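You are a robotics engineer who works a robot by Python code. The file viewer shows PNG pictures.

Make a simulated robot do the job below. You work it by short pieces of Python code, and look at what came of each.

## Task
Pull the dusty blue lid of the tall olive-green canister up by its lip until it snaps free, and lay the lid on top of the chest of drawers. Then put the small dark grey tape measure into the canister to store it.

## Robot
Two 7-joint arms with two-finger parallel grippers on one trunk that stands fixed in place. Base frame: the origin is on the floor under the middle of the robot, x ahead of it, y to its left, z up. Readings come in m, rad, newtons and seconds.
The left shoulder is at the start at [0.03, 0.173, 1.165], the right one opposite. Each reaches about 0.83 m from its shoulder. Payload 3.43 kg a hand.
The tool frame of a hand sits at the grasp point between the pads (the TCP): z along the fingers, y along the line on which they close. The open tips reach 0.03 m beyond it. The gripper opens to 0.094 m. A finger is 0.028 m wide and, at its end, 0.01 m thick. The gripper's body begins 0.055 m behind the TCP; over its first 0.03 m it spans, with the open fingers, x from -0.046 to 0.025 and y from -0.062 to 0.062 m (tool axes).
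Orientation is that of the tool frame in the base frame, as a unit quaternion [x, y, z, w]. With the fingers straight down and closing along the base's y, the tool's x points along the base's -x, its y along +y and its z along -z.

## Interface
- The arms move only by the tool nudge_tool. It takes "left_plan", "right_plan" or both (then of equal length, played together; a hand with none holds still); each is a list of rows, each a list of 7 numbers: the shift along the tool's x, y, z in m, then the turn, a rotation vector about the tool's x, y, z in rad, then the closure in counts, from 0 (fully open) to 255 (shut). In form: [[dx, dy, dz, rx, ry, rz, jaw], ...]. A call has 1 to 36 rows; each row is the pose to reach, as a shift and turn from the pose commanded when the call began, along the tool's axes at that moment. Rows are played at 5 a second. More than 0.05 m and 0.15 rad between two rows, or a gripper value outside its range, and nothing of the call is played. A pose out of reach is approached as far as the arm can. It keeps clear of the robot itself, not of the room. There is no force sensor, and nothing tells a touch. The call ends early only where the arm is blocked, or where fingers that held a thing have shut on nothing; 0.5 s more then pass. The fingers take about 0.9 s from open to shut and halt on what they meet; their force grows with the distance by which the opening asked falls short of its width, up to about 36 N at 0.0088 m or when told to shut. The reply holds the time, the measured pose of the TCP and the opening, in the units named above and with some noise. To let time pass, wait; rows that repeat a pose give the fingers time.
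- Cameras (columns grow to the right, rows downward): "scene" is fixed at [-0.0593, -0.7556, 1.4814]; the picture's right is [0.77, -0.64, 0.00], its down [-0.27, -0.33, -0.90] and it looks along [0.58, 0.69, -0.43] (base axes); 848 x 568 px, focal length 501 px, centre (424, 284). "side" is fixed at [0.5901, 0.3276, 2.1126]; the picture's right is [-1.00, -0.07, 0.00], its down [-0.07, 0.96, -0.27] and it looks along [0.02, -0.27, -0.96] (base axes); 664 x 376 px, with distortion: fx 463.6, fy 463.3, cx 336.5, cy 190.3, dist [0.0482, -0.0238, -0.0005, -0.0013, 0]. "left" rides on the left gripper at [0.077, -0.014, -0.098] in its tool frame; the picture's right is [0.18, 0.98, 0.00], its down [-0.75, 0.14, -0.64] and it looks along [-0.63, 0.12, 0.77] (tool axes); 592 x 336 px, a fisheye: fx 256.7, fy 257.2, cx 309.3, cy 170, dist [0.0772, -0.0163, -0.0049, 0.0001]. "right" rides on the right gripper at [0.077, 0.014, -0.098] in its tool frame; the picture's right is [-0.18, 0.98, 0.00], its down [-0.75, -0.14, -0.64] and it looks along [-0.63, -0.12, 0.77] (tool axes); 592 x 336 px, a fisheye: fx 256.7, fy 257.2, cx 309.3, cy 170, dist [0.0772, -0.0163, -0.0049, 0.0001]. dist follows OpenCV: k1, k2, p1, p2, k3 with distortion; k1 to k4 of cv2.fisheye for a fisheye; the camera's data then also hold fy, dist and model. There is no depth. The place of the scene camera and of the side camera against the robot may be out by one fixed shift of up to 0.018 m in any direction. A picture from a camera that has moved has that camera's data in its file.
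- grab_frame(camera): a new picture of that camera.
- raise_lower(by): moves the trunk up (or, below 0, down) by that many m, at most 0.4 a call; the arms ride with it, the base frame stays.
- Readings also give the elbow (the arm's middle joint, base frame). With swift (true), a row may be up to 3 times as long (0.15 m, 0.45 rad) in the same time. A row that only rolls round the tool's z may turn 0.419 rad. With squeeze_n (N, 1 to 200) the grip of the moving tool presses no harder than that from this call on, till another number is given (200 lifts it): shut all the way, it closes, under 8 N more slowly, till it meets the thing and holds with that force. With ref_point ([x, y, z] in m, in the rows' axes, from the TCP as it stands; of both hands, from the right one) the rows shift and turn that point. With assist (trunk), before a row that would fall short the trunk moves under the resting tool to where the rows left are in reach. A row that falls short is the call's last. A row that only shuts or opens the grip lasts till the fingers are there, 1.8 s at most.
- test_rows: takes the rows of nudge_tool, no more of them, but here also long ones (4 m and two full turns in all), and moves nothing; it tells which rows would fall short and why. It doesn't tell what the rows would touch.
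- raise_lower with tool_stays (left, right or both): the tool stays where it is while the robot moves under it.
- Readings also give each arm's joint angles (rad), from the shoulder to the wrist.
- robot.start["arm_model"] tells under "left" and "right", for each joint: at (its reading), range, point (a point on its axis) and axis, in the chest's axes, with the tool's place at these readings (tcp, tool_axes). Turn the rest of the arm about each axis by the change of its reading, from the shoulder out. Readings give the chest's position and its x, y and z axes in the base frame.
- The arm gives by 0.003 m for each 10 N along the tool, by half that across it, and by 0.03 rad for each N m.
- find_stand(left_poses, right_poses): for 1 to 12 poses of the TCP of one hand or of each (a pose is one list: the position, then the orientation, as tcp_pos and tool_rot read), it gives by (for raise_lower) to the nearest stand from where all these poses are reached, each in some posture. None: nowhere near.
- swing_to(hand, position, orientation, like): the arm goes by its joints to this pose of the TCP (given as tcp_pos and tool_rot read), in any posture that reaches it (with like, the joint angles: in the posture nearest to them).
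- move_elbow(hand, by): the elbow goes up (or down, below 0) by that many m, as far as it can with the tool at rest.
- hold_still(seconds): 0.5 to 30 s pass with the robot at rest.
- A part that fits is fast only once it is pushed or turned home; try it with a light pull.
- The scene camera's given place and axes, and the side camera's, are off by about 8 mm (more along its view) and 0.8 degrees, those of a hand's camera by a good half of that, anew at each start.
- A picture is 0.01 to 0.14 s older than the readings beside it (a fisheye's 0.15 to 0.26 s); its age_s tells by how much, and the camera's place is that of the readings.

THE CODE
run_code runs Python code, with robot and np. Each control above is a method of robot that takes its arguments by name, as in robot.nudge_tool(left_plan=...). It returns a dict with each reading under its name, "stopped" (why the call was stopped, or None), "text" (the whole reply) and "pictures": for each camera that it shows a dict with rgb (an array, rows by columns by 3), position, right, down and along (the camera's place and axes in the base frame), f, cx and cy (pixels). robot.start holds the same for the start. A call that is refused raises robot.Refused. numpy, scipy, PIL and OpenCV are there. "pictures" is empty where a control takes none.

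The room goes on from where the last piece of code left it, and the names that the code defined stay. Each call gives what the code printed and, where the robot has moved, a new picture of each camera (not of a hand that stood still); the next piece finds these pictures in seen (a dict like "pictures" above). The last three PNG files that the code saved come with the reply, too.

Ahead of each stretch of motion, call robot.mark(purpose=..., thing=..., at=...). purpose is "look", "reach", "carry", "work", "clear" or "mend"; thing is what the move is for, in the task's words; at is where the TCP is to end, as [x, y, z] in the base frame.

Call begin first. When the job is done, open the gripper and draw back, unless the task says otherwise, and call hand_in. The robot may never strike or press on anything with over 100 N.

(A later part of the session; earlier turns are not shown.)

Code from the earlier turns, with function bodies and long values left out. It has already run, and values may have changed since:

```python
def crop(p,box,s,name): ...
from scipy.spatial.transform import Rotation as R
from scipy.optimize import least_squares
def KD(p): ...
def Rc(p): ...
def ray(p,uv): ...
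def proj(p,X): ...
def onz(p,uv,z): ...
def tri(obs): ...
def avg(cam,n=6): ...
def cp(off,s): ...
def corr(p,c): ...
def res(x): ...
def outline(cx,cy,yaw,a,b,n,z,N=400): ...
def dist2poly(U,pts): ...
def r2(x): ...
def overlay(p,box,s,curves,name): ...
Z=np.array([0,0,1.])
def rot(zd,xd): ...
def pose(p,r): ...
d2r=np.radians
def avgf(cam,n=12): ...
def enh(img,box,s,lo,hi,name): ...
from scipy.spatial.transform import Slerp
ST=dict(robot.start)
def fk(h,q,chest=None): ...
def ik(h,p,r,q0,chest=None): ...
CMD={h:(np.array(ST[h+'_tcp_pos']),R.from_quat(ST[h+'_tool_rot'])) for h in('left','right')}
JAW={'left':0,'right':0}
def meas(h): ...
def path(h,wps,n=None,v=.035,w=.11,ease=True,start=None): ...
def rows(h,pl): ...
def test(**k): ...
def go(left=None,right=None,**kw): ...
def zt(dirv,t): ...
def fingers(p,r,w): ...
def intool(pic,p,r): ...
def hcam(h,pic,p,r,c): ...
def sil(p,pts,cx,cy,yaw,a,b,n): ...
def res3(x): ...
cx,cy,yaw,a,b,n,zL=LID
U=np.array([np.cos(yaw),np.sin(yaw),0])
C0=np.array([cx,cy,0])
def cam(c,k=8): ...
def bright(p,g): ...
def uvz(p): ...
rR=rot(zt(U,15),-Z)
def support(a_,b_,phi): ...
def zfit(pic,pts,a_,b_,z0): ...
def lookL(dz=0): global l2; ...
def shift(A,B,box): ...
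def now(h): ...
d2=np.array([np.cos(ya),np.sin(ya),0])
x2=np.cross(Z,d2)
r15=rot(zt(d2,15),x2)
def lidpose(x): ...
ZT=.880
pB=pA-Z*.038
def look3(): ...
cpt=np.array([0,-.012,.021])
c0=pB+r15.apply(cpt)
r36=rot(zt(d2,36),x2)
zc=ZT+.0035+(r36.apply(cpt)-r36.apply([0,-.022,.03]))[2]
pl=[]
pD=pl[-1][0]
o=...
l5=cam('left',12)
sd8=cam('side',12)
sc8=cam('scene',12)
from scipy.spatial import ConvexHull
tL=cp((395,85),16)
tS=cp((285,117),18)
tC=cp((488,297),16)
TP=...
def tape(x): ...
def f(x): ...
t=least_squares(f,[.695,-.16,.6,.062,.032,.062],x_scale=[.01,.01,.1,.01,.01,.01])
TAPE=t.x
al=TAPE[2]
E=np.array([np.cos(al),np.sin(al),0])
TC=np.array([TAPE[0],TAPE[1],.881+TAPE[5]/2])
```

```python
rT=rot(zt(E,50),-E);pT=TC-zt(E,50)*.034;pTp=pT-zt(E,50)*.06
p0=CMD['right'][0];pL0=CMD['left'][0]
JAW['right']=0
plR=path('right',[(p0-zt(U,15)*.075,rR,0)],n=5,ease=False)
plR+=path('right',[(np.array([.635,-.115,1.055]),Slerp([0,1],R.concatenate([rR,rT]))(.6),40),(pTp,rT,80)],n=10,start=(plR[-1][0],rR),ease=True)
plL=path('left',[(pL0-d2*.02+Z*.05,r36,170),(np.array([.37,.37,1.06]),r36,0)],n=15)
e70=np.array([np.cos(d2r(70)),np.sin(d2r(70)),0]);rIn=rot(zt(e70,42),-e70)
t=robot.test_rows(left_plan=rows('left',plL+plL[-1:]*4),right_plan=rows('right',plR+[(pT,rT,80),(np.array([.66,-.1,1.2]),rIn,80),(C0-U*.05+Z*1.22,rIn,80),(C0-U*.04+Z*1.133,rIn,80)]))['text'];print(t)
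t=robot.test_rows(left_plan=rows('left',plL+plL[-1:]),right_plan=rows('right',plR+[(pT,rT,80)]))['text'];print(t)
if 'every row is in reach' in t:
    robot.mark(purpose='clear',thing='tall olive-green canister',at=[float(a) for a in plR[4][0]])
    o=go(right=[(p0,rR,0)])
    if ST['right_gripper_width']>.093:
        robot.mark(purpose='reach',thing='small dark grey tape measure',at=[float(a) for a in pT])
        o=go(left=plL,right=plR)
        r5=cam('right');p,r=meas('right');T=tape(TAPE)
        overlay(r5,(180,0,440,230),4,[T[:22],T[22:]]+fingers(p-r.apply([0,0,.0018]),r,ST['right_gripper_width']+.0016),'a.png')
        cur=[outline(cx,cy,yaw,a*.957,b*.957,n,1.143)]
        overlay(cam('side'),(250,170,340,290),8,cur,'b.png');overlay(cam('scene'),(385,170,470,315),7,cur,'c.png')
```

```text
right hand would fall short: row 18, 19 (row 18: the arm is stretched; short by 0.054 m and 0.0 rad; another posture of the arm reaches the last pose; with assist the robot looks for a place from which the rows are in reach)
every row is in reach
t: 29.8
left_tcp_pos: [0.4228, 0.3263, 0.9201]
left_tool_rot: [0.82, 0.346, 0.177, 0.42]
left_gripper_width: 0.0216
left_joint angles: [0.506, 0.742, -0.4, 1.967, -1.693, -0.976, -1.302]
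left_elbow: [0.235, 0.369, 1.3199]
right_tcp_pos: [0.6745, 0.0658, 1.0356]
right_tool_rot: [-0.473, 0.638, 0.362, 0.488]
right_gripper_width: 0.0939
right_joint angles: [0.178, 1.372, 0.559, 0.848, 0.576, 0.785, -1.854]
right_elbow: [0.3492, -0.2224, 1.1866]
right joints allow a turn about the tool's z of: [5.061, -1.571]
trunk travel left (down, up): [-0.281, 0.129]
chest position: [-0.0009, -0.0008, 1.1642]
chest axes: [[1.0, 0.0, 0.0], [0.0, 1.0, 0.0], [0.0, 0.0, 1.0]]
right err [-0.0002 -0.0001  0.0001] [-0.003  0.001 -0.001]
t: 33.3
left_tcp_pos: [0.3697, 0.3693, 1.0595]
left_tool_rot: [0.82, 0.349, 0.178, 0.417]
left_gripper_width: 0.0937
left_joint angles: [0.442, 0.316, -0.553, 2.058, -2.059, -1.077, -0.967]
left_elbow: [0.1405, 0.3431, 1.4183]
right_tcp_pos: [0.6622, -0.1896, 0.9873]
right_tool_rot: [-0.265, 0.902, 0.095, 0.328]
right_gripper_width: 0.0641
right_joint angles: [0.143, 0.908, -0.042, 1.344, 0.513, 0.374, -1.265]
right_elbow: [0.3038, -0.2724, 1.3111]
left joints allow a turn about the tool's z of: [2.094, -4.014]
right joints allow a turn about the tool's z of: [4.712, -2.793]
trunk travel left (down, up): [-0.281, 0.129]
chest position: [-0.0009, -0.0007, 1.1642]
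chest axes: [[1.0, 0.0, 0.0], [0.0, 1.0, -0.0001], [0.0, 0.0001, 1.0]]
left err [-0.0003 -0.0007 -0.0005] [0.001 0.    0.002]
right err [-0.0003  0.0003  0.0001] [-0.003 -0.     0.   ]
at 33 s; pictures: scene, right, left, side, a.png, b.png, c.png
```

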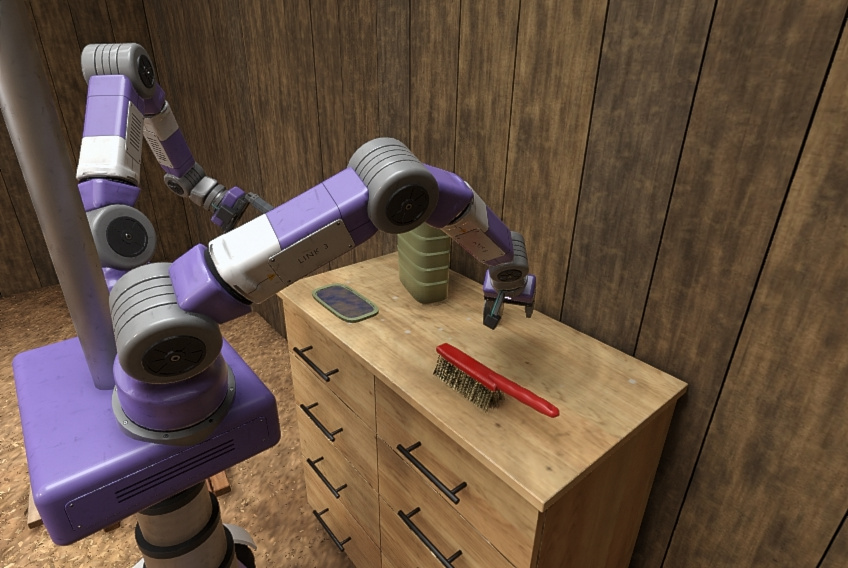

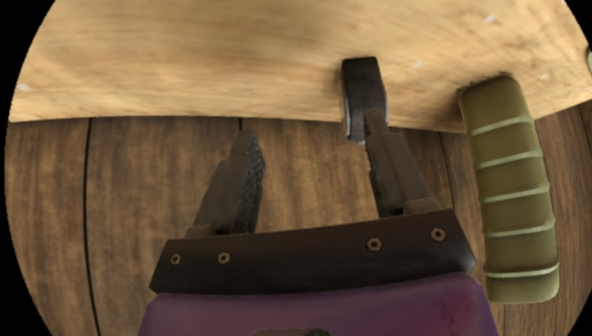

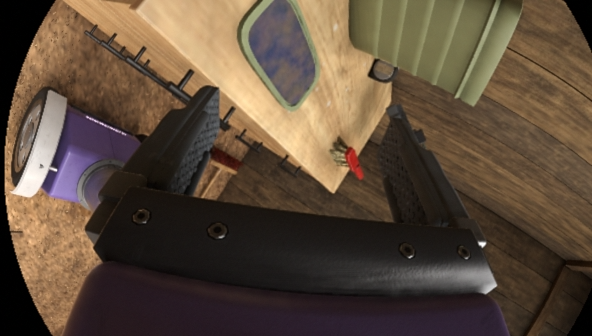

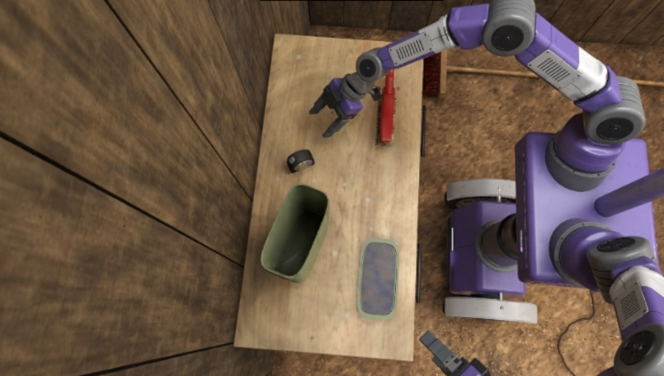

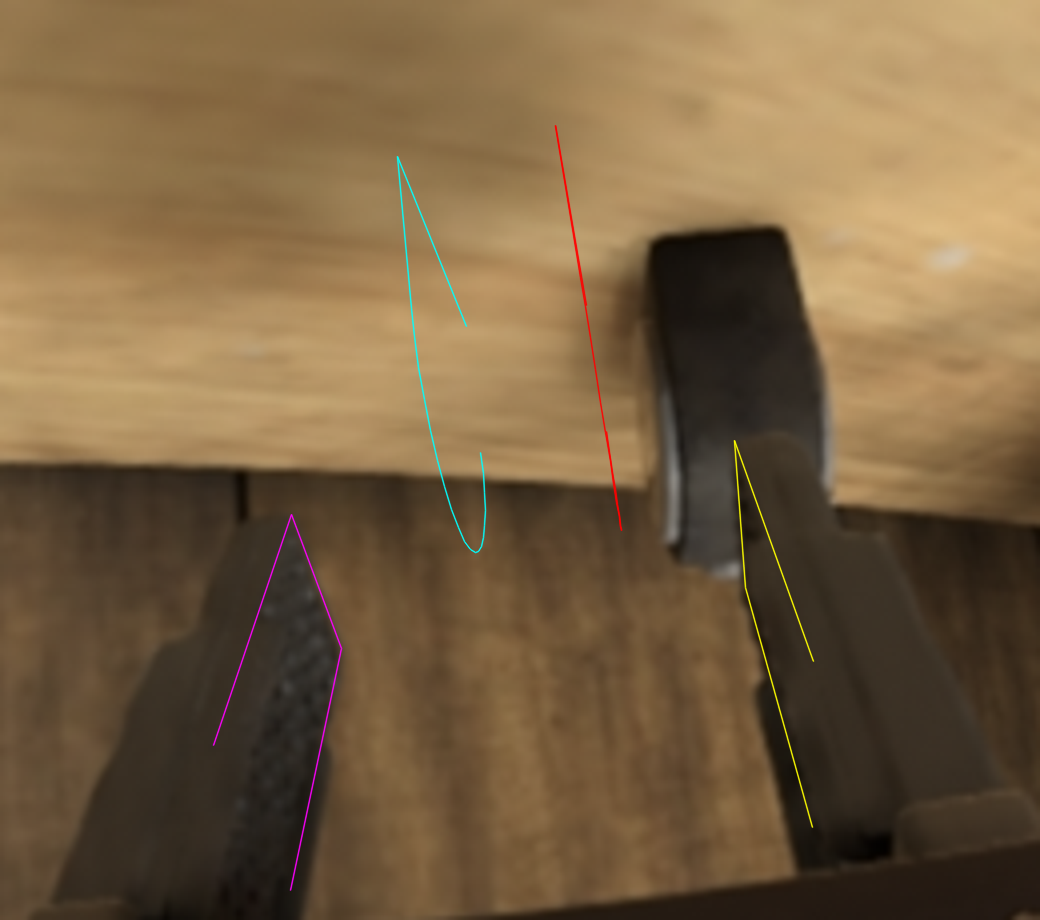

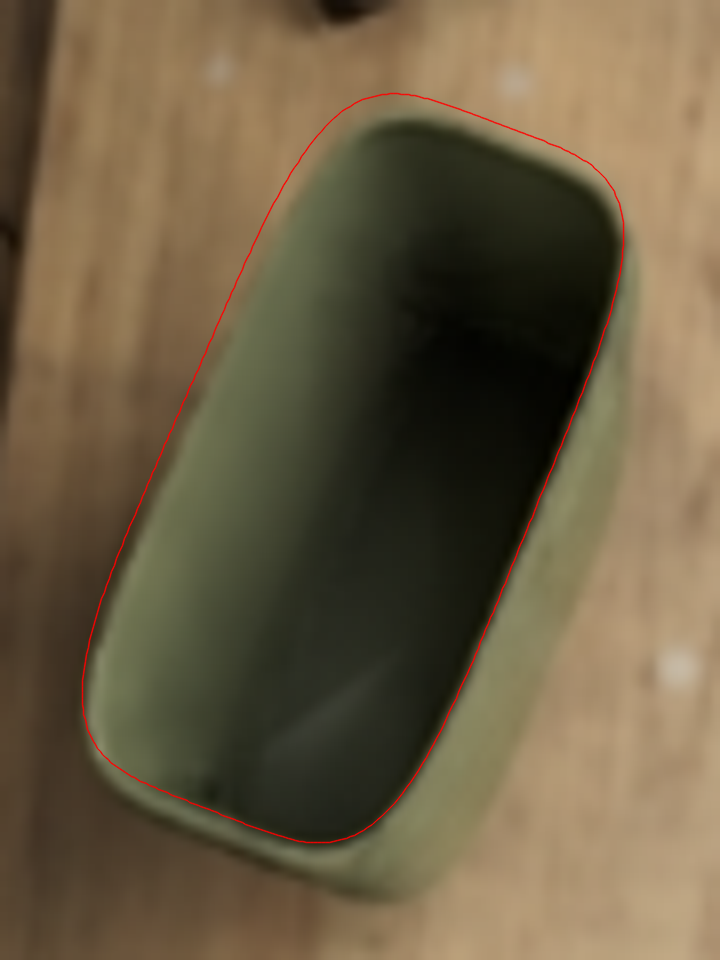

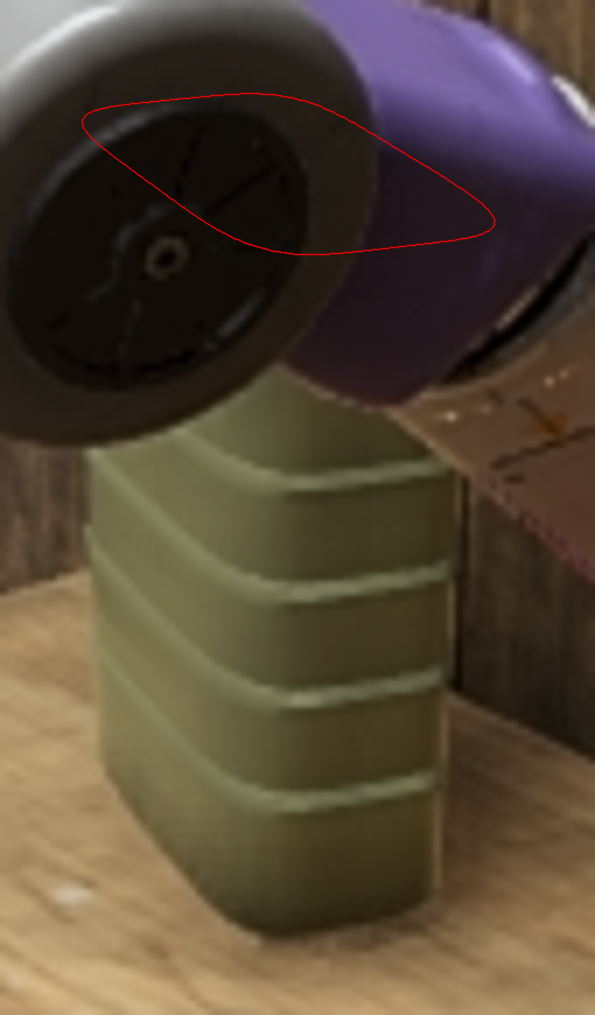

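```python
l6=cam('left',10);sd9=cam('side',10);r6=cam('right',10)
crop(sd9,(279,139,323,183),18,'a.png');crop(r6,(320,40,580,320),4,'b.png');crop(l6,(340,0,540,130),6,'c.png')
T=tape(TAPE)
print('closest planned finger corner to old tape',min(np.linalg.norm(T-(p+r.apply([sx*.014,sy*(.094*(1-j/255)/2+.011),.03])),axis=1).min() for p,r,j in plR for sx in(1,-1) for sy in(1,-1)))
```

```text
closest planned finger corner to old tape 0.04220323772450383
at 33 s; pictures: a.png, b.png, c.png
```

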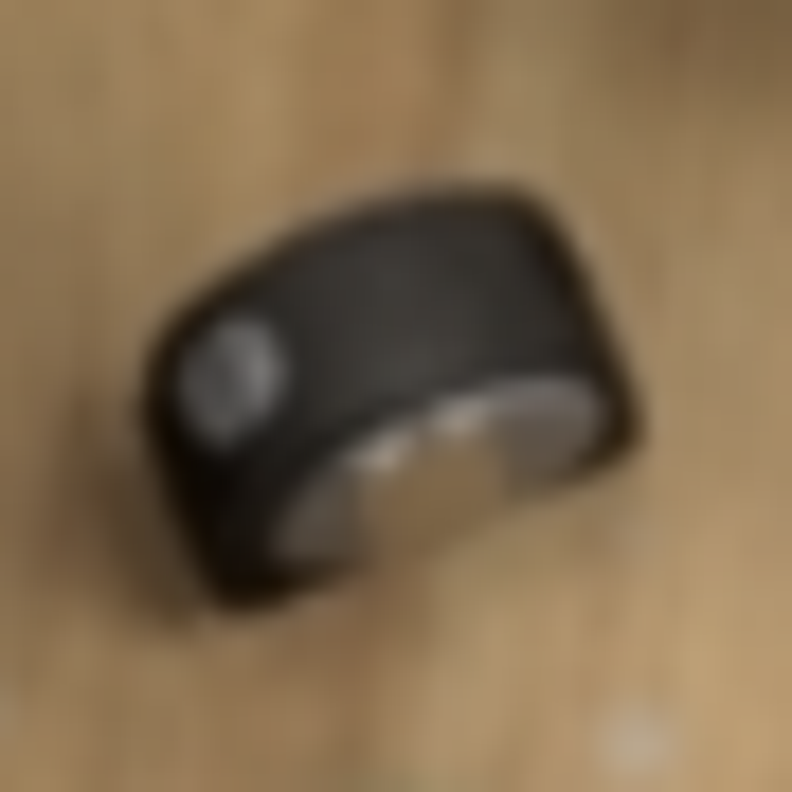

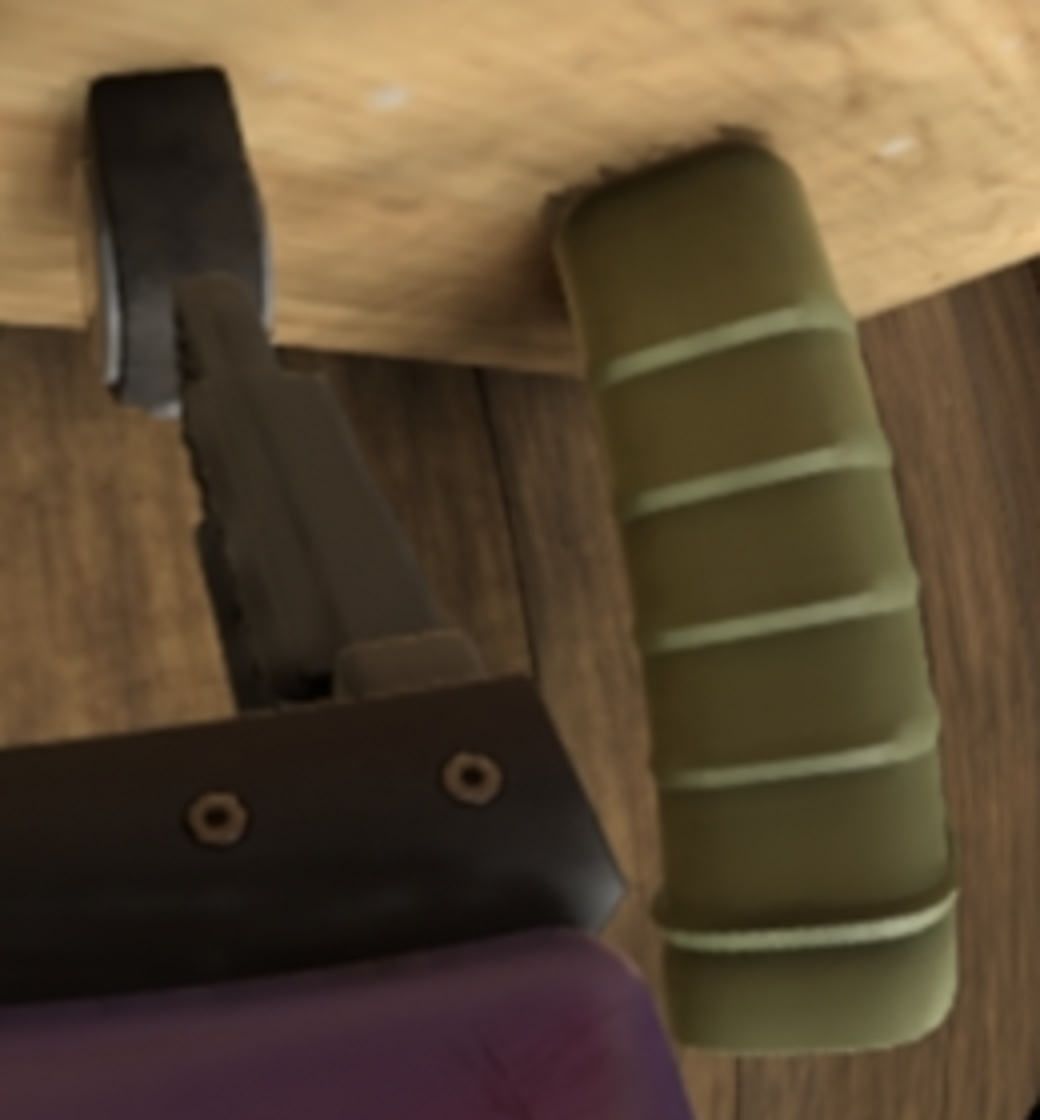

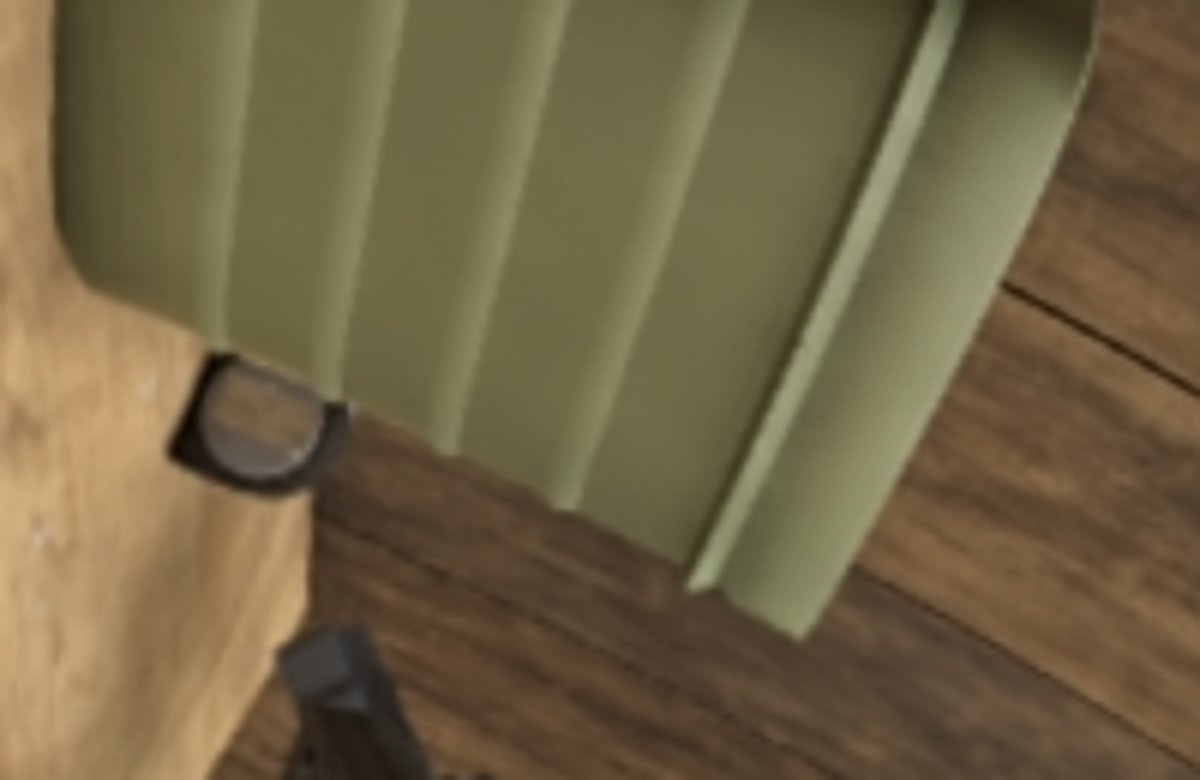

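```python
tS=cp((279,139),18);tR=cp((320,40),4);tL=cp((340,0),6);oS=cp((250,170),8)
TP=[(r6,[tR(*q) for q in[(92,82),(160,69),(220,67),(243,145),(263,220),(90,150),(120,403)]],.7),
(sd9,[tS(*q) for q in[(520,185),(420,188),(300,228),(200,288),(140,390),(175,510),(225,612),(330,580),(600,480),(645,440),(595,305)]],1)]
t=least_squares(lambda x:f(np.r_[x,TAPE[3:]]),[.727,-.095,.5],x_scale=[.01,.01,.1]);print(t.x.round(4),np.round(t.fun,1));TAPE=np.r_[t.x,TAPE[3:]]
rimS=np.array([oS(*q) for q in[(400,117),(500,138),(590,178),(622,250),(590,370),(520,555),(450,720),(380,830),(310,855),(200,820),(110,775),(85,710),(115,580),(190,415),(290,210)]])
rimR=np.array([tR(*q) for q in[(690,1044),(780,1053),(880,1048),(935,1028)]]);rimL=np.array([tL(*q) for q in[(805,638),(870,525),(990,305),(1075,110)]])
def g(x):
    O=outline(x[0],x[1],x[2],x[3],x[4],n,x[5]);return np.r_[dist2poly(proj(sd9,O),rimS),.5*np.array(dist2poly(proj(r6,O),rimR)),.5*np.array(dist2poly(proj(l6,O),rimL))]
t=least_squares(g,[cx,cy+.004,yaw,.097,.048,1.143],x_scale=.01);print(t.x.round(4),t.fun.round(1));RIM=t.x
al=TAPE[2];E=np.array([np.cos(al),np.sin(al),0]);TC=np.array([TAPE[0],TAPE[1],.881+TAPE[5]/2])
rT=rot(zt(E,48),-E);pT=TC-zt(E,48)*.033;pTp=pT-zt(E,48)*.045
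body=np.array([[x_,y_,z_] for x_ in(-.055,.03) for y_ in(-.062,.062) for z_ in(-.055,-.12)]+[[x_,y_,z_] for x_ in(.06,.105) for y_ in(-.005,.035) for z_ in(-.085,-.13)])
B=pT+rT.apply(body);print('body-canister',np.linalg.norm(B[:,None,:2]-outline(*RIM[:5],n,1.1)[None,:,:2],axis=2).min(),'min x',B[:,0].min(),'min z',B[:,2].min())
pl=path('right',[(pTp,rT,80)],n=4);test(right=pl+[(pT,rT,80)])
```

```text
[ 0.7258 -0.0945  0.5237] [0.4 0.5 0.3 0.5 0.1 0.3 0.8 0.6 0.9 0.8 0.7 0.5 0.2 0.1 0.3 1.4 0.7 0.1]
[0.6946 0.1394 1.2673 0.0977 0.0474 1.144 ] [0.6 0.4 0.4 0.1 0.6 0.1 0.2 0.3 0.2 0.  0.1 0.  0.5 0.1 0.3 0.5 0.  0.1
 0.  0.3 0.1 0.3 0.1]
body-canister 0.09031653317986152 min x 0.54626935149514 min z 0.93260199344682
every row is in reach
at 33 s; pictures: scene, side
```

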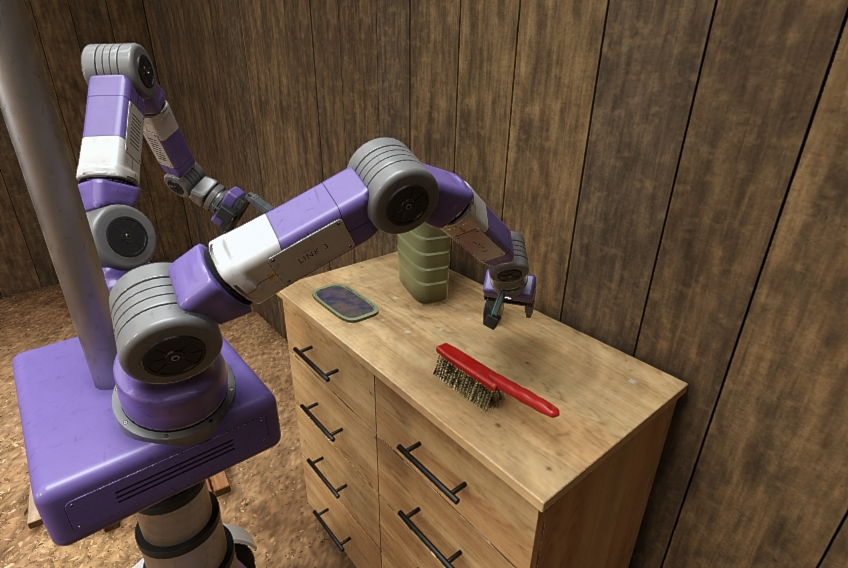

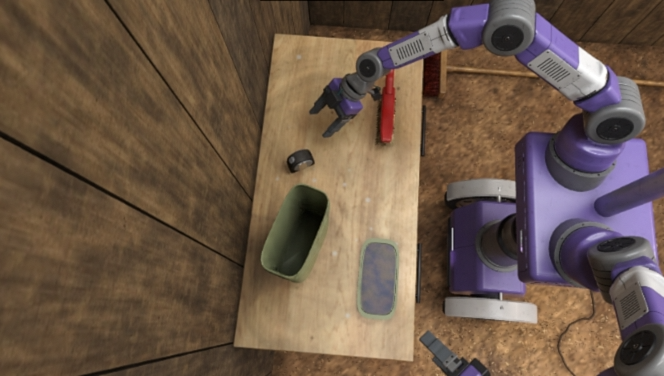

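```python
robot.mark(purpose='reach',thing='small dark grey tape measure',at=[float(a) for a in pT])
pl=path('right',[(pT-zt(E,48)*.05,rT,80),(pT,rT,80)],n=8)
o=go(right=pl)
r7=cam('right');p,r=meas('right');T=tape(TAPE);fg=fingers(p-r.apply([0,0,.0018]),r,ST['right_gripper_width']+.0016)
overlay(r7,(180,0,440,230),4,[T[:22],T[22:]]+fg,'a.png');overlay(cam('side'),(270,100,370,190),8,[T[:22],T[22:]]+fg,'b.png')
```

```text
t: 35.5
left_tcp_pos: [0.3698, 0.3693, 1.0595]
left_tool_rot: [0.82, 0.349, 0.178, 0.418]
left_gripper_width: 0.0937
left_joint angles: [0.442, 0.316, -0.553, 2.058, -2.059, -1.077, -0.967]
left_elbow: [0.1405, 0.3431, 1.4183]
right_tcp_pos: [0.7083, -0.1044, 0.9398]
right_tool_rot: [-0.241, 0.902, 0.093, 0.346]
right_gripper_width: 0.0641
right_joint angles: [0.003, 1.162, -0.084, 1.108, 0.531, 0.29, -1.115]
right_elbow: [0.3401, -0.2105, 1.2574]
right joints allow a turn about the tool's z of: [4.538, -2.967]
trunk travel left (down, up): [-0.281, 0.129]
chest position: [-0.001, -0.0008, 1.1642]
chest axes: [[1.0, 0.0, 0.0001], [0.0, 1.0, 0.0], [-0.0001, 0.0, 1.0]]
right err [0.0016 0.0011 0.0001] [ 0.001  0.001 -0.001]
at 35 s; pictures: scene, right, side, a.png, b.png
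```

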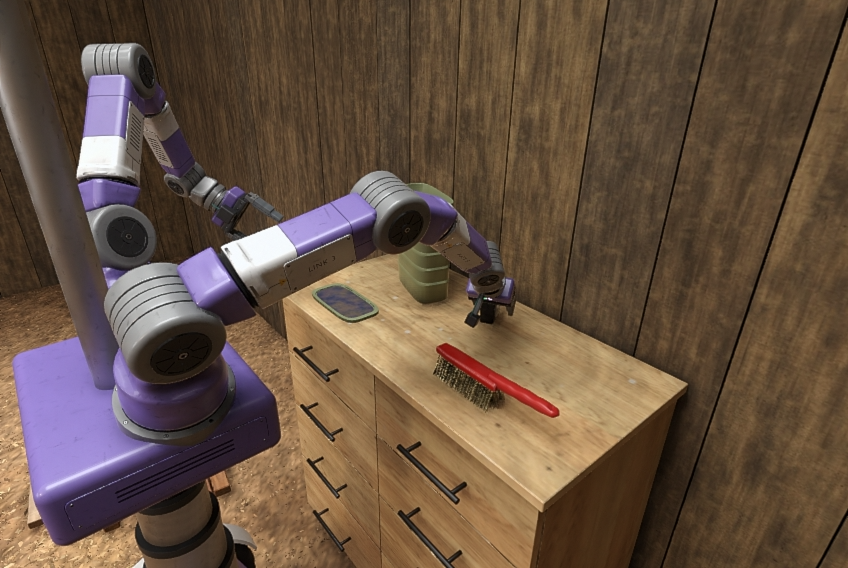

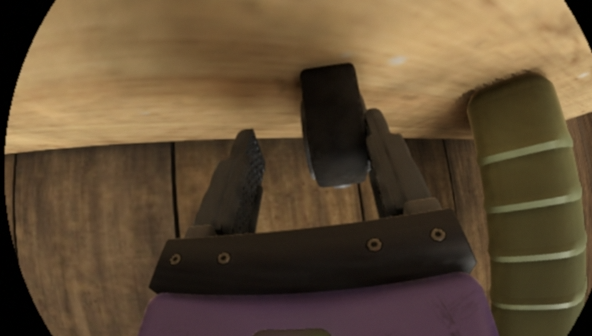

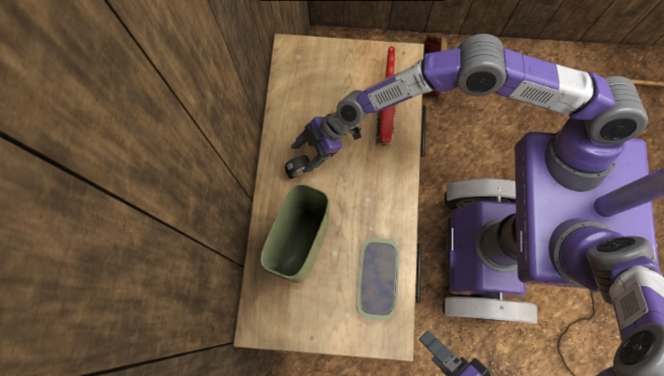

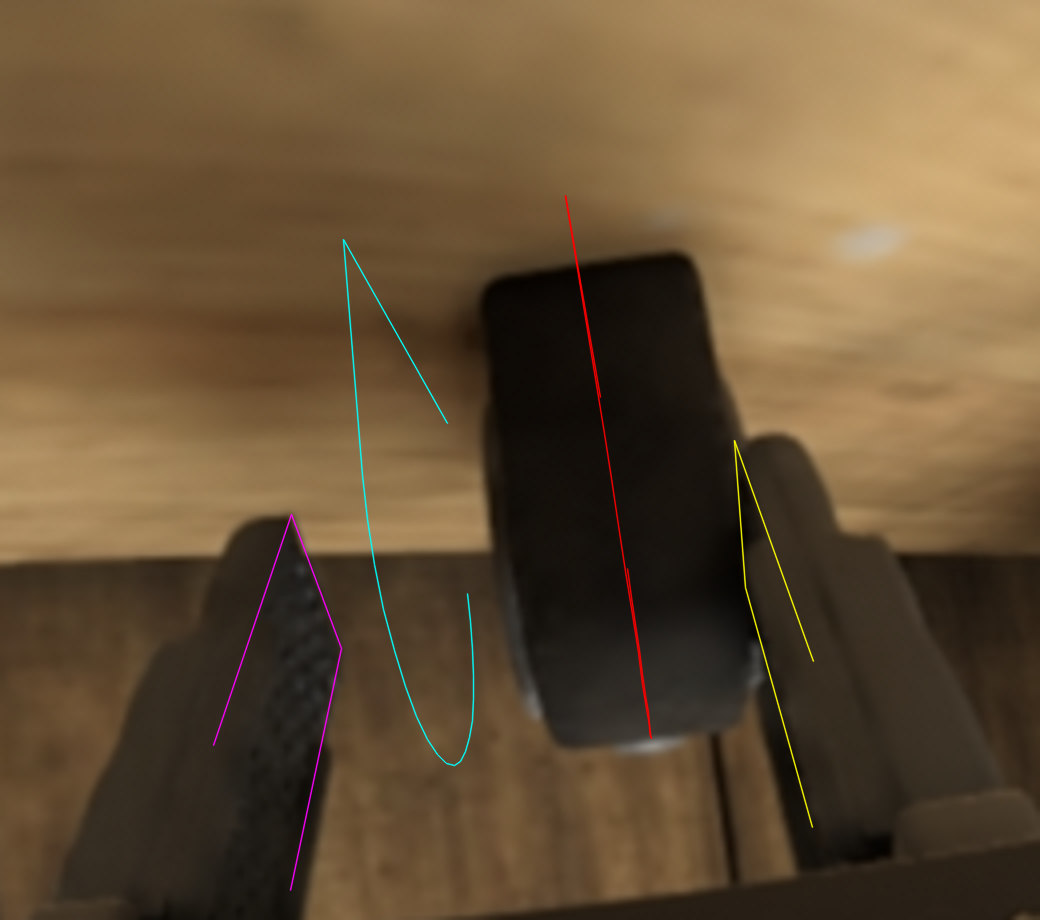

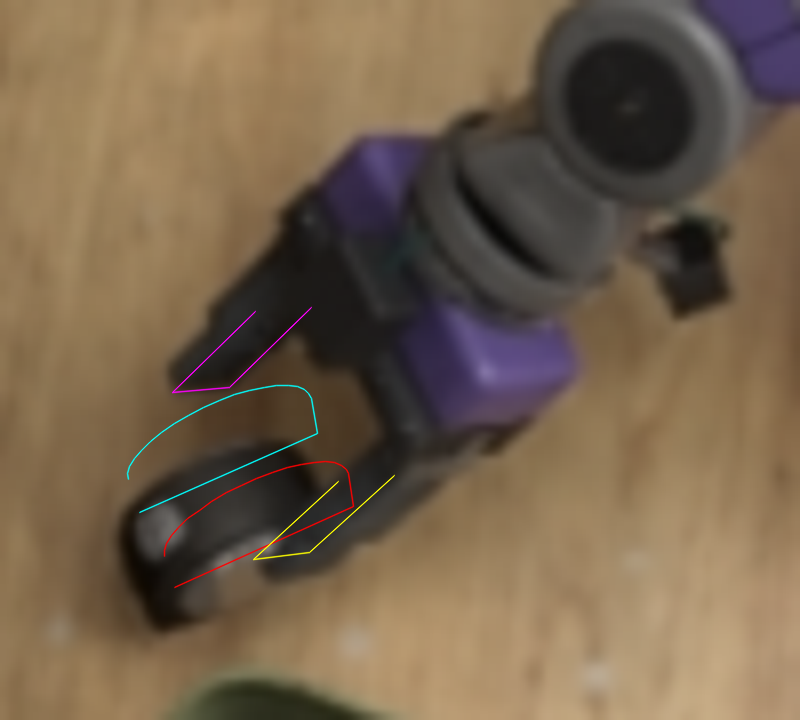

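```python
tR=cp((180,0),4);tS=cp((270,100),8);sd10=cam('side',10)
TP=[(r7,[tR(*q) for q in[(484,290),(590,263),(688,254),(712,340),(492,400),(560,745),(735,728),(520,640)]],.6),
(sd10,[tS(*q) for q in[(280,438),(230,443),(170,472),(125,515),(120,545),(135,590),(158,630),(220,612)]],1)]
t=least_squares(lambda x:f(np.r_[x,TAPE[3:]]),[.735,-.07,.5],x_scale=[.01,.01,.1]);print(t.x.round(4),np.round(t.fun,1));TAPE=np.r_[t.x,TAPE[3:]]
al=TAPE[2];E=np.array([np.cos(al),np.sin(al),0]);TC=np.array([TAPE[0],TAPE[1],.881+TAPE[5]/2]);p,r=meas('right');print(r.inv().apply(TC-p))
T=tape(TAPE);overlay(cam('right'),(180,0,440,230),4,[T[:22],T[22:]],'a.png')
rT=rot(zt(E,48),-E);pT=TC-zt(E,48)*.031
B=pT+rT.apply(body);print('body-canister',np.linalg.norm(B[:,None,:2]-outline(*RIM[:5],n,1.1)[None,:,:2],axis=2).min())
```

```text
[ 0.7304 -0.0741  0.5063] [0.6 2.1 0.1 0.9 0.4 0.8 0.7 1.4 0.6 0.5 0.2 1.2 0.9 0.5 1.  0. ]
[-0.00896213  0.01516508  0.04122388]
body-canister 0.06803885486925842
at 35 s; pictures: a.png
```

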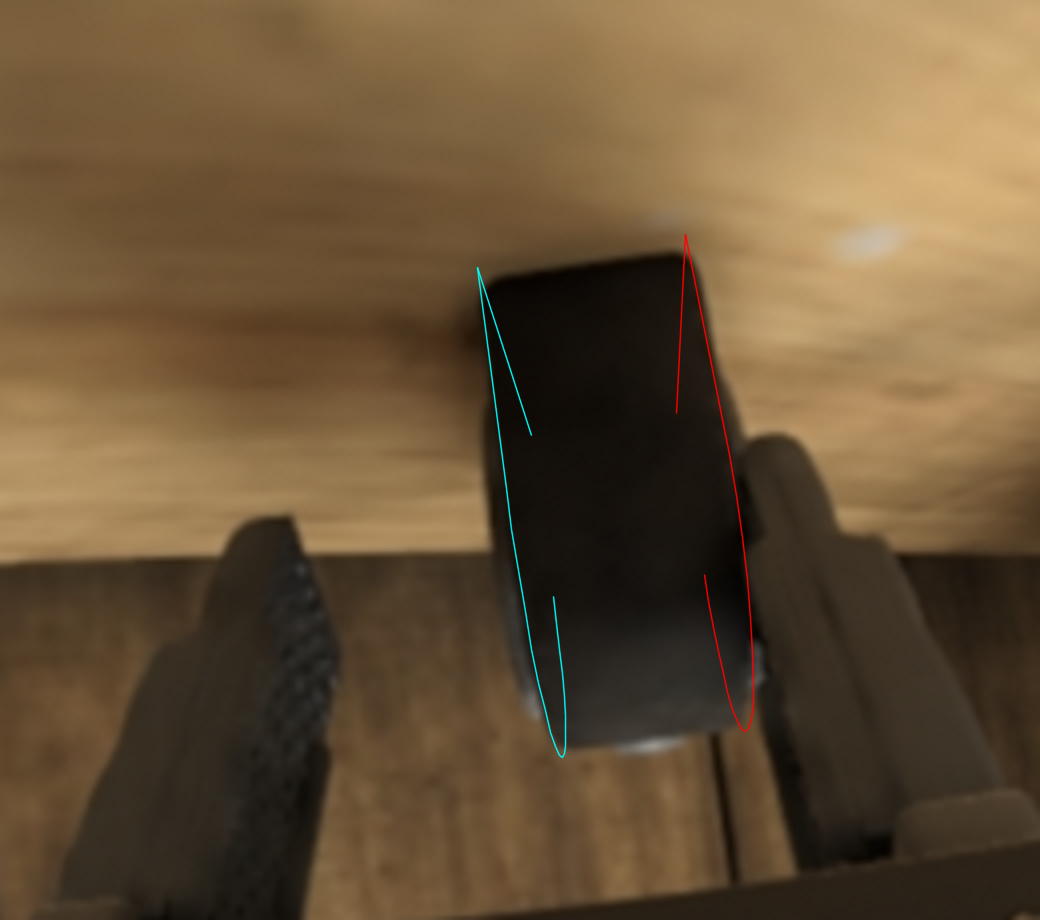

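```python
pT=pT+E*.002
robot.mark(purpose='reach',thing='small dark grey tape measure',at=[float(a) for a in pT])
o=go(right=path('right',[(pT,rT,95)],n=3)+[(pT,rT,255)])
r8=cam('right');p,r=meas('right');fg=fingers(p-r.apply([0,0,.0018]),r,ST['right_gripper_width']+.0016)
overlay(r8,(180,0,440,230),4,[T[:22],T[22:]]+fg,'a.png');overlay(cam('side'),(250,110,370,290),6,[T[:22],T[22:]]+fg+[outline(*RIM[:5],n,RIM[5])],'b.png')
```

```text
t: 37.3
left_tcp_pos: [0.3701, 0.3693, 1.0598]
left_tool_rot: [0.82, 0.349, 0.178, 0.418]
left_gripper_width: 0.0937
left_joint angles: [0.44, 0.314, -0.553, 2.056, -2.059, -1.077, -0.963]
left_elbow: [0.1363, 0.3433, 1.4205]
right_tcp_pos: [0.7156, -0.0829, 0.9387]
right_tool_rot: [-0.233, 0.904, 0.091, 0.347]
right_gripper_width: 0.036
right_joint angles: [-0.056, 1.201, -0.127, 1.066, 0.538, 0.283, -1.044]
right_elbow: [0.3413, -0.191, 1.2504]
right joints allow a turn about the tool's z of: [4.363, -2.967]
trunk travel left (down, up): [-0.281, 0.129]
chest position: [-0.0009, -0.0008, 1.1642]
chest axes: [[1.0, 0.0, 0.0], [0.0, 1.0, 0.0], [0.0, 0.0, 1.0]]
right err [0.0016 0.0003 0.0005] [ 0.003  0.001 -0.001]
at 37 s; pictures: scene, right, side, a.png, b.png
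```

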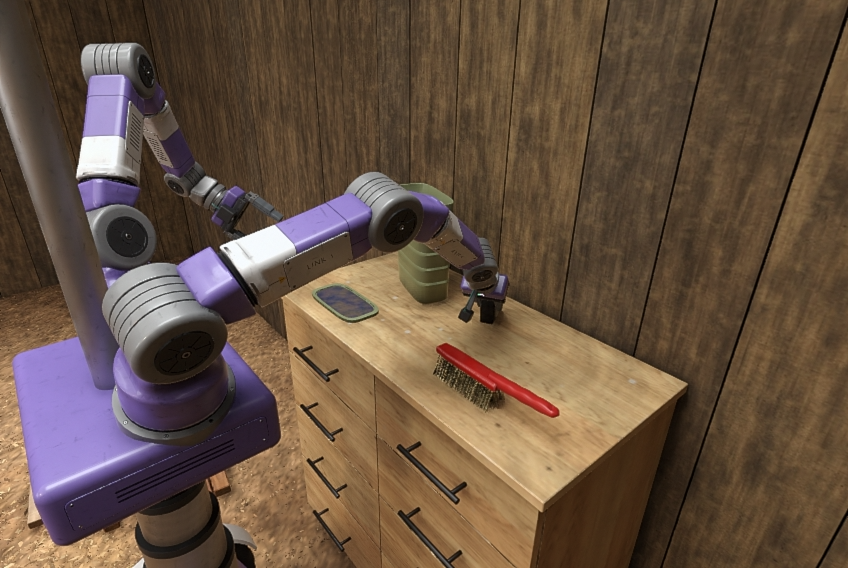

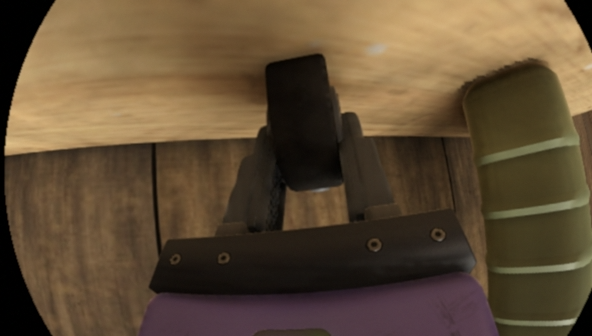

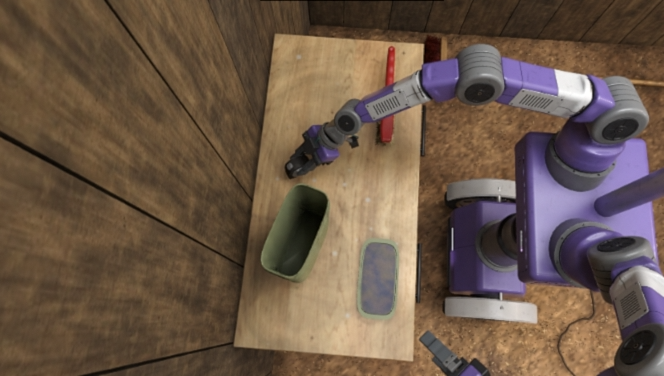

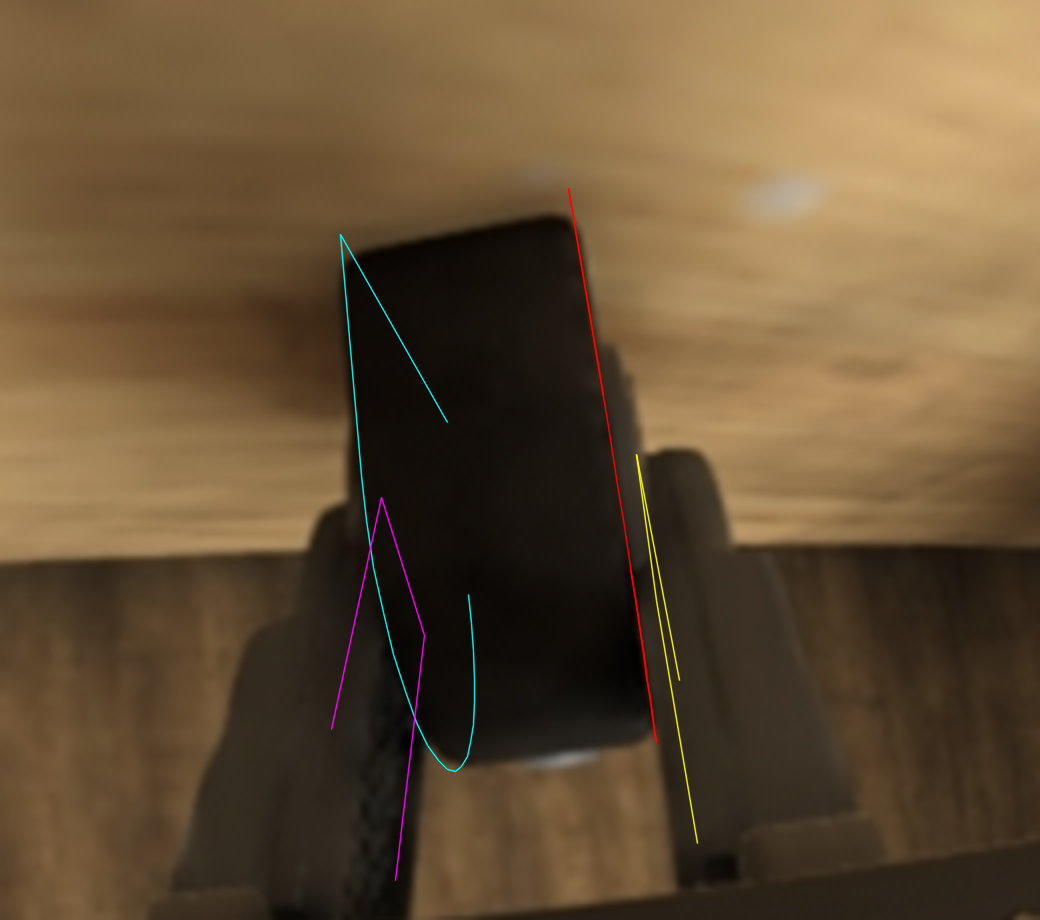

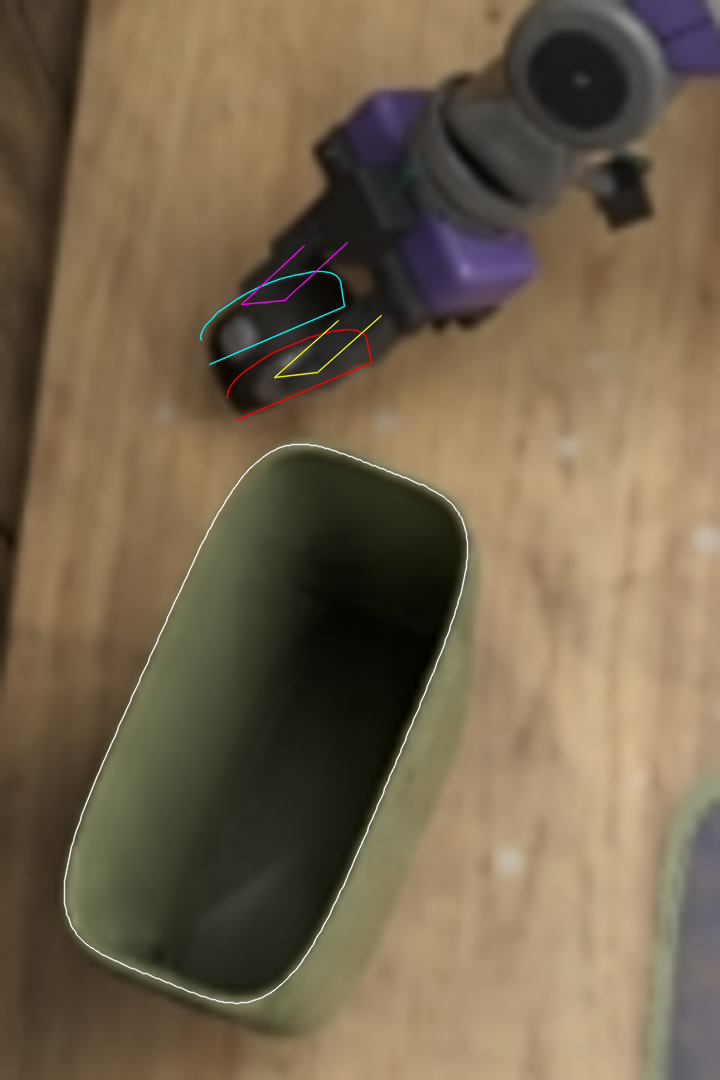

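```python
C1=np.array([RIM[0],RIM[1],0]);U1=np.array([np.cos(RIM[2]),np.sin(RIM[2]),0]);V1=np.cross(U1,Z)
p,r=meas('right');Tt=r.inv().apply(tape(np.r_[TAPE[:4],.036,TAPE[5]])-p)
def grid(xs,ys,zs): return np.array([[i,j,k] for i in xs for j in ys for k in zs])
ls=np.linspace
parts={'tape':Tt,'fing':np.r_[grid([-.014,.014],[-.038,.038],ls(-.055,.008,12)),grid([-.013,.013],[-.032,.032],ls(.008,.03,4))],'body':grid(ls(-.05,.026,9),ls(-.058,.058,25),ls(-.13,-.055,9)),'cam':grid(ls(.03,.1,9),ls(-.005,.035,5),ls(-.135,-.11,3)),'cam2':grid(ls(.06,.105,6),ls(-.005,.035,5),ls(-.125,-.085,5))}
RO=outline(RIM[0],RIM[1],RIM[2],.094,.0455,n,0,300)[:,:2]
def clear(p,r):
    out={}
    for k,G in parts.items():
        W=p+r.apply(G);dh=np.linalg.norm(W[:,None,:2]-RO[None],axis=2).min(1);out[k]=round(float(np.hypot(dh,np.maximum(0,W[:,2]-1.144)).min()),4)
    return out
ch=np.array(ST['chest position'])
for dz in (0,.12):
  for yw in (70,72.6):
    for tl in (42,45,48):
      for uu in (-.045,):
        e_=np.array([np.cos(d2r(yw)),np.sin(d2r(yw)),0]);r=rot(zt(e_,tl),-e_);zz=1.144+.008-(.055*np.sin(d2r(tl))-.026*np.cos(d2r(tl)));pp=C1+U1*uu+Z*zz
        q,e,_=ik('right',pp,r,ST['right_joint angles'],ch+Z*dz);q2,e2,_=ik('right',C1-U1*.066+Z*1.222,r,q,ch+Z*dz)
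        print(dz,yw,tl,uu,round(zz,3),round(q[3],2),round(e,4),round(q2[3],2),round(e2,4),clear(pp,r))
```

```text
0 70 42 -0.045 1.135 0.36 0.0 0.23 0.0069 {'tape': 0.025, 'fing': 0.002, 'body': 0.0119, 'cam': 0.067, 'cam2': 0.0539}
0 70 45 -0.045 1.131 0.23 0.0024 0.23 0.011 {'tape': 0.0248, 'fing': 0.0015, 'body': 0.0112, 'cam': 0.0663, 'cam2': 0.0533}
0 70 48 -0.045 1.129 0.23 0.0059 0.23 0.0153 {'tape': 0.0246, 'fing': 0.0019, 'body': 0.0104, 'cam': 0.0655, 'cam2': 0.0525}
0 72.6 42 -0.045 1.135 0.23 0.0032 0.23 0.0109 {'tape': 0.0255, 'fing': 0.0025, 'body': 0.0123, 'cam': 0.0674, 'cam2': 0.0544}
0 72.6 45 -0.045 1.131 0.23 0.0063 0.23 0.0148 {'tape': 0.0254, 'fing': 0.0021, 'body': 0.0115, 'cam': 0.0666, 'cam2': 0.0538}
0 72.6 48 -0.045 1.129 0.23 0.0094 0.23 0.0187 {'tape': 0.0252, 'fing': 0.0025, 'body': 0.0107, 'cam': 0.0658, 'cam2': 0.053}
0.12 70 42 -0.045 1.135 0.6 0.0 0.68 0.0 {'tape': 0.025, 'fing': 0.002, 'body': 0.0119, 'cam': 0.067, 'cam2': 0.0539}
0.12 70 45 -0.045 1.131 0.52 0.0 0.61 0.0 {'tape': 0.0248, 'fing': 0.0015, 'body': 0.0112, 'cam': 0.0663, 'cam2': 0.0533}
0.12 70 48 -0.045 1.129 0.4 0.0 0.51 0.0 {'tape': 0.0246, 'fing': 0.0019, 'body': 0.0104, 'cam': 0.0655, 'cam2': 0.0525}
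0.12 72.6 42 -0.045 1.135 0.47 0.0 0.59 0.0 {'tape': 0.0255, 'fing': 0.0025, 'body': 0.0123, 'cam': 0.0674, 'cam2': 0.0544}
0.12 72.6 45 -0.045 1.131 0.34 0.0 0.5 0.0 {'tape': 0.0254, 'fing': 0.0021, 'body': 0.0115, 'cam': 0.0666, 'cam2': 0.0538}
0.12 72.6 48 -0.045 1.129 0.23 0.002 0.12 0.0 {'tape': 0.0252, 'fing': 0.0025, 'body': 0.0107, 'cam': 0.0658, 'cam2': 0.053}
at 37 s; pictures: none, as the robot has not moved
```

```python
for yw in (69,71):
    for tl in (38,40,42):
      for uu in (-.03,-.022):
        e_=np.array([np.cos(d2r(yw)),np.sin(d2r(yw)),0]);r=rot(zt(e_,tl),-e_);zz=1.144+.007-(.055*np.sin(d2r(tl))-.026*np.cos(d2r(tl)));pp=C1+U1*uu+Z*zz+V1*.001
        q,e,_=ik('right',pp,r,ST['right_joint angles'],ch+Z*.11)
        print(yw,tl,uu,round(zz,3),round(q[3],2),round(e,4),clear(pp,r))
```

```text
69 38 -0.03 1.138 0.58 0.0 {'tape': 0.023, 'fing': 0.0054, 'body': 0.0071, 'cam': 0.0552, 'cam2': 0.0392}
69 38 -0.022 1.138 0.49 0.0 {'tape': 0.0229, 'fing': 0.0057, 'body': 0.0071, 'cam': 0.0488, 'cam2': 0.0312}
69 40 -0.03 1.136 0.53 0.0 {'tape': 0.0232, 'fing': 0.0051, 'body': 0.0071, 'cam': 0.0551, 'cam2': 0.0389}
69 40 -0.022 1.136 0.42 0.0 {'tape': 0.0231, 'fing': 0.0057, 'body': 0.0071, 'cam': 0.0489, 'cam2': 0.031}
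69 42 -0.03 1.134 0.47 0.0 {'tape': 0.0233, 'fing': 0.005, 'body': 0.007, 'cam': 0.055, 'cam2': 0.0386}
69 42 -0.022 1.134 0.3 0.0 {'tape': 0.0232, 'fing': 0.0057, 'body': 0.0071, 'cam': 0.049, 'cam2': 0.0307}
71 38 -0.03 1.138 0.48 0.0 {'tape': 0.0251, 'fing': 0.0058, 'body': 0.0071, 'cam': 0.0556, 'cam2': 0.0396}
71 38 -0.022 1.138 0.33 0.0 {'tape': 0.025, 'fing': 0.0061, 'body': 0.007, 'cam': 0.0491, 'cam2': 0.0317}
71 40 -0.03 1.136 0.41 0.0 {'tape': 0.0252, 'fing': 0.0056, 'body': 0.007, 'cam': 0.0555, 'cam2': 0.0394}
71 40 -0.022 1.136 0.23 0.0012 {'tape': 0.0251, 'fing': 0.0061, 'body': 0.007, 'cam': 0.0492, 'cam2': 0.0314}
71 42 -0.03 1.134 0.26 0.0001 {'tape': 0.0252, 'fing': 0.0055, 'body': 0.007, 'cam': 0.0553, 'cam2': 0.0391}
71 42 -0.022 1.134 0.23 0.003 {'tape': 0.0252, 'fing': 0.0061, 'body': 0.007, 'cam': 0.0493, 'cam2': 0.0311}
at 37 s; pictures: none, as the robot has not moved
```

```python
e_=np.array([np.cos(d2r(69.5)),np.sin(d2r(69.5)),0]);rIn=rot(zt(e_,40),-e_);pIn=C1-U1*.03+V1*.0005+Z*1.136;pHov=C1-U1*.048+Z*1.222
robot.mark(purpose='carry',thing='small dark grey tape measure',at=[float(a) for a in pIn])
o=robot.raise_lower(by=.11);ST.update(o);print(o['text'])
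dz=ST['chest position'][2]-ch[2]
for h in CMD: CMD[h]=(CMD[h][0]+Z*.11,CMD[h][1]);print(h,dz,meas(h)[0]-CMD[h][0])
pl=path('right',[(np.array([.675,-.04,1.21]),Slerp([0,1],R.concatenate([rT,rIn]))(.6),255),(pHov,rIn,255)],n=13)
print([min(clear(p,r).values()) for p,r,j in pl])
t=robot.test_rows(right_plan=rows('right',pl+[(pIn+Z*.03,rIn,255),(pIn,rIn,255)]))['text'];print(t)
if 'every row is in reach' in t and min(min(clear(p,r).values()) for p,r,j in pl)>.012 and ST['right_gripper_width']>.03 and not o['stopped']:
    o=go(right=pl)
def lookIn():
    p,r=meas('right');fg=fingers(p-r.apply([0,0,.0018]),r,ST['right_gripper_width']+.0016);O=outline(*RIM[:5],n,RIM[5]);print((p-C1)@U1,(p-C1)@V1,p[2])
    overlay(bright(cam('right'),1.4),(120,0,480,240),3,[O]+fg,'a.png');overlay(cam('side'),(250,130,360,290),7,[O]+fg,'b.png');overlay(cam('scene'),(380,110,500,250),7,[O],'c.png')
lookIn()
```

```text
t: 39.2
left_tcp_pos: [0.3698, 0.3708, 1.1696]
left_tool_rot: [0.82, 0.349, 0.178, 0.418]
left_gripper_width: 0.0937
left_joint angles: [0.442, 0.314, -0.553, 2.054, -2.061, -1.079, -0.962]
left_elbow: [0.1408, 0.3413, 1.5275]
right_tcp_pos: [0.7147, -0.0834, 1.0468]
right_tool_rot: [-0.233, 0.904, 0.092, 0.346]
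right_gripper_width: 0.036
right_joint angles: [-0.077, 1.201, -0.168, 1.068, 0.62, 0.295, -1.096]
right_elbow: [0.3428, -0.1822, 1.359]
trunk travel left (down, up): [-0.391, 0.019]
chest position: [-0.0001, 0.0009, 1.2732]
chest axes: [[1.0, 0.0, -0.0004], [0.0, 1.0, 0.0], [0.0004, 0.0, 1.0]]
left 0.10900000000000021 [-0.0002  0.0008 -0.0004]
right 0.10900000000000021 [ 0.00070261 -0.00016145 -0.00140711]
[0.0783, 0.0821, 0.0771, 0.0688, 0.0568, 0.0435, 0.0319, 0.0212, 0.0236, 0.024, 0.0191, 0.0216, 0.0316]
every row is in reach
t: 42.4
left_tcp_pos: [0.3698, 0.3687, 1.1697]
left_tool_rot: [0.82, 0.349, 0.178, 0.418]
left_gripper_width: 0.0937
left_joint angles: [0.44, 0.314, -0.552, 2.056, -2.061, -1.077, -0.962]
left_elbow: [0.1408, 0.3413, 1.5275]
right_tcp_pos: [0.6811, 0.0938, 1.2218]
right_tool_rot: [-0.516, 0.744, 0.242, 0.349]
right_gripper_width: 0.036
right_joint angles: [-0.215, 1.225, 0.056, 0.609, 0.426, 0.949, -1.23]
right_elbow: [0.3373, -0.1338, 1.3692]
right joints allow a turn about the tool's z of: [4.363, -1.92]
trunk travel left (down, up): [-0.391, 0.019]
chest position: [-0.0005, 0.0006, 1.2734]
chest axes: [[1.0, 0.0, -0.0001], [0.0, 1.0, 0.0003], [0.0001, -0.0003, 1.0]]
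right err [ 0.0009  0.0002 -0.0002] [ 0.004 -0.002 -0.   ]
-0.04756068238198561 0.0007554779205483225 1.2218
at 42 s; pictures: scene, right, left, side, a.png, b.png, c.png
```

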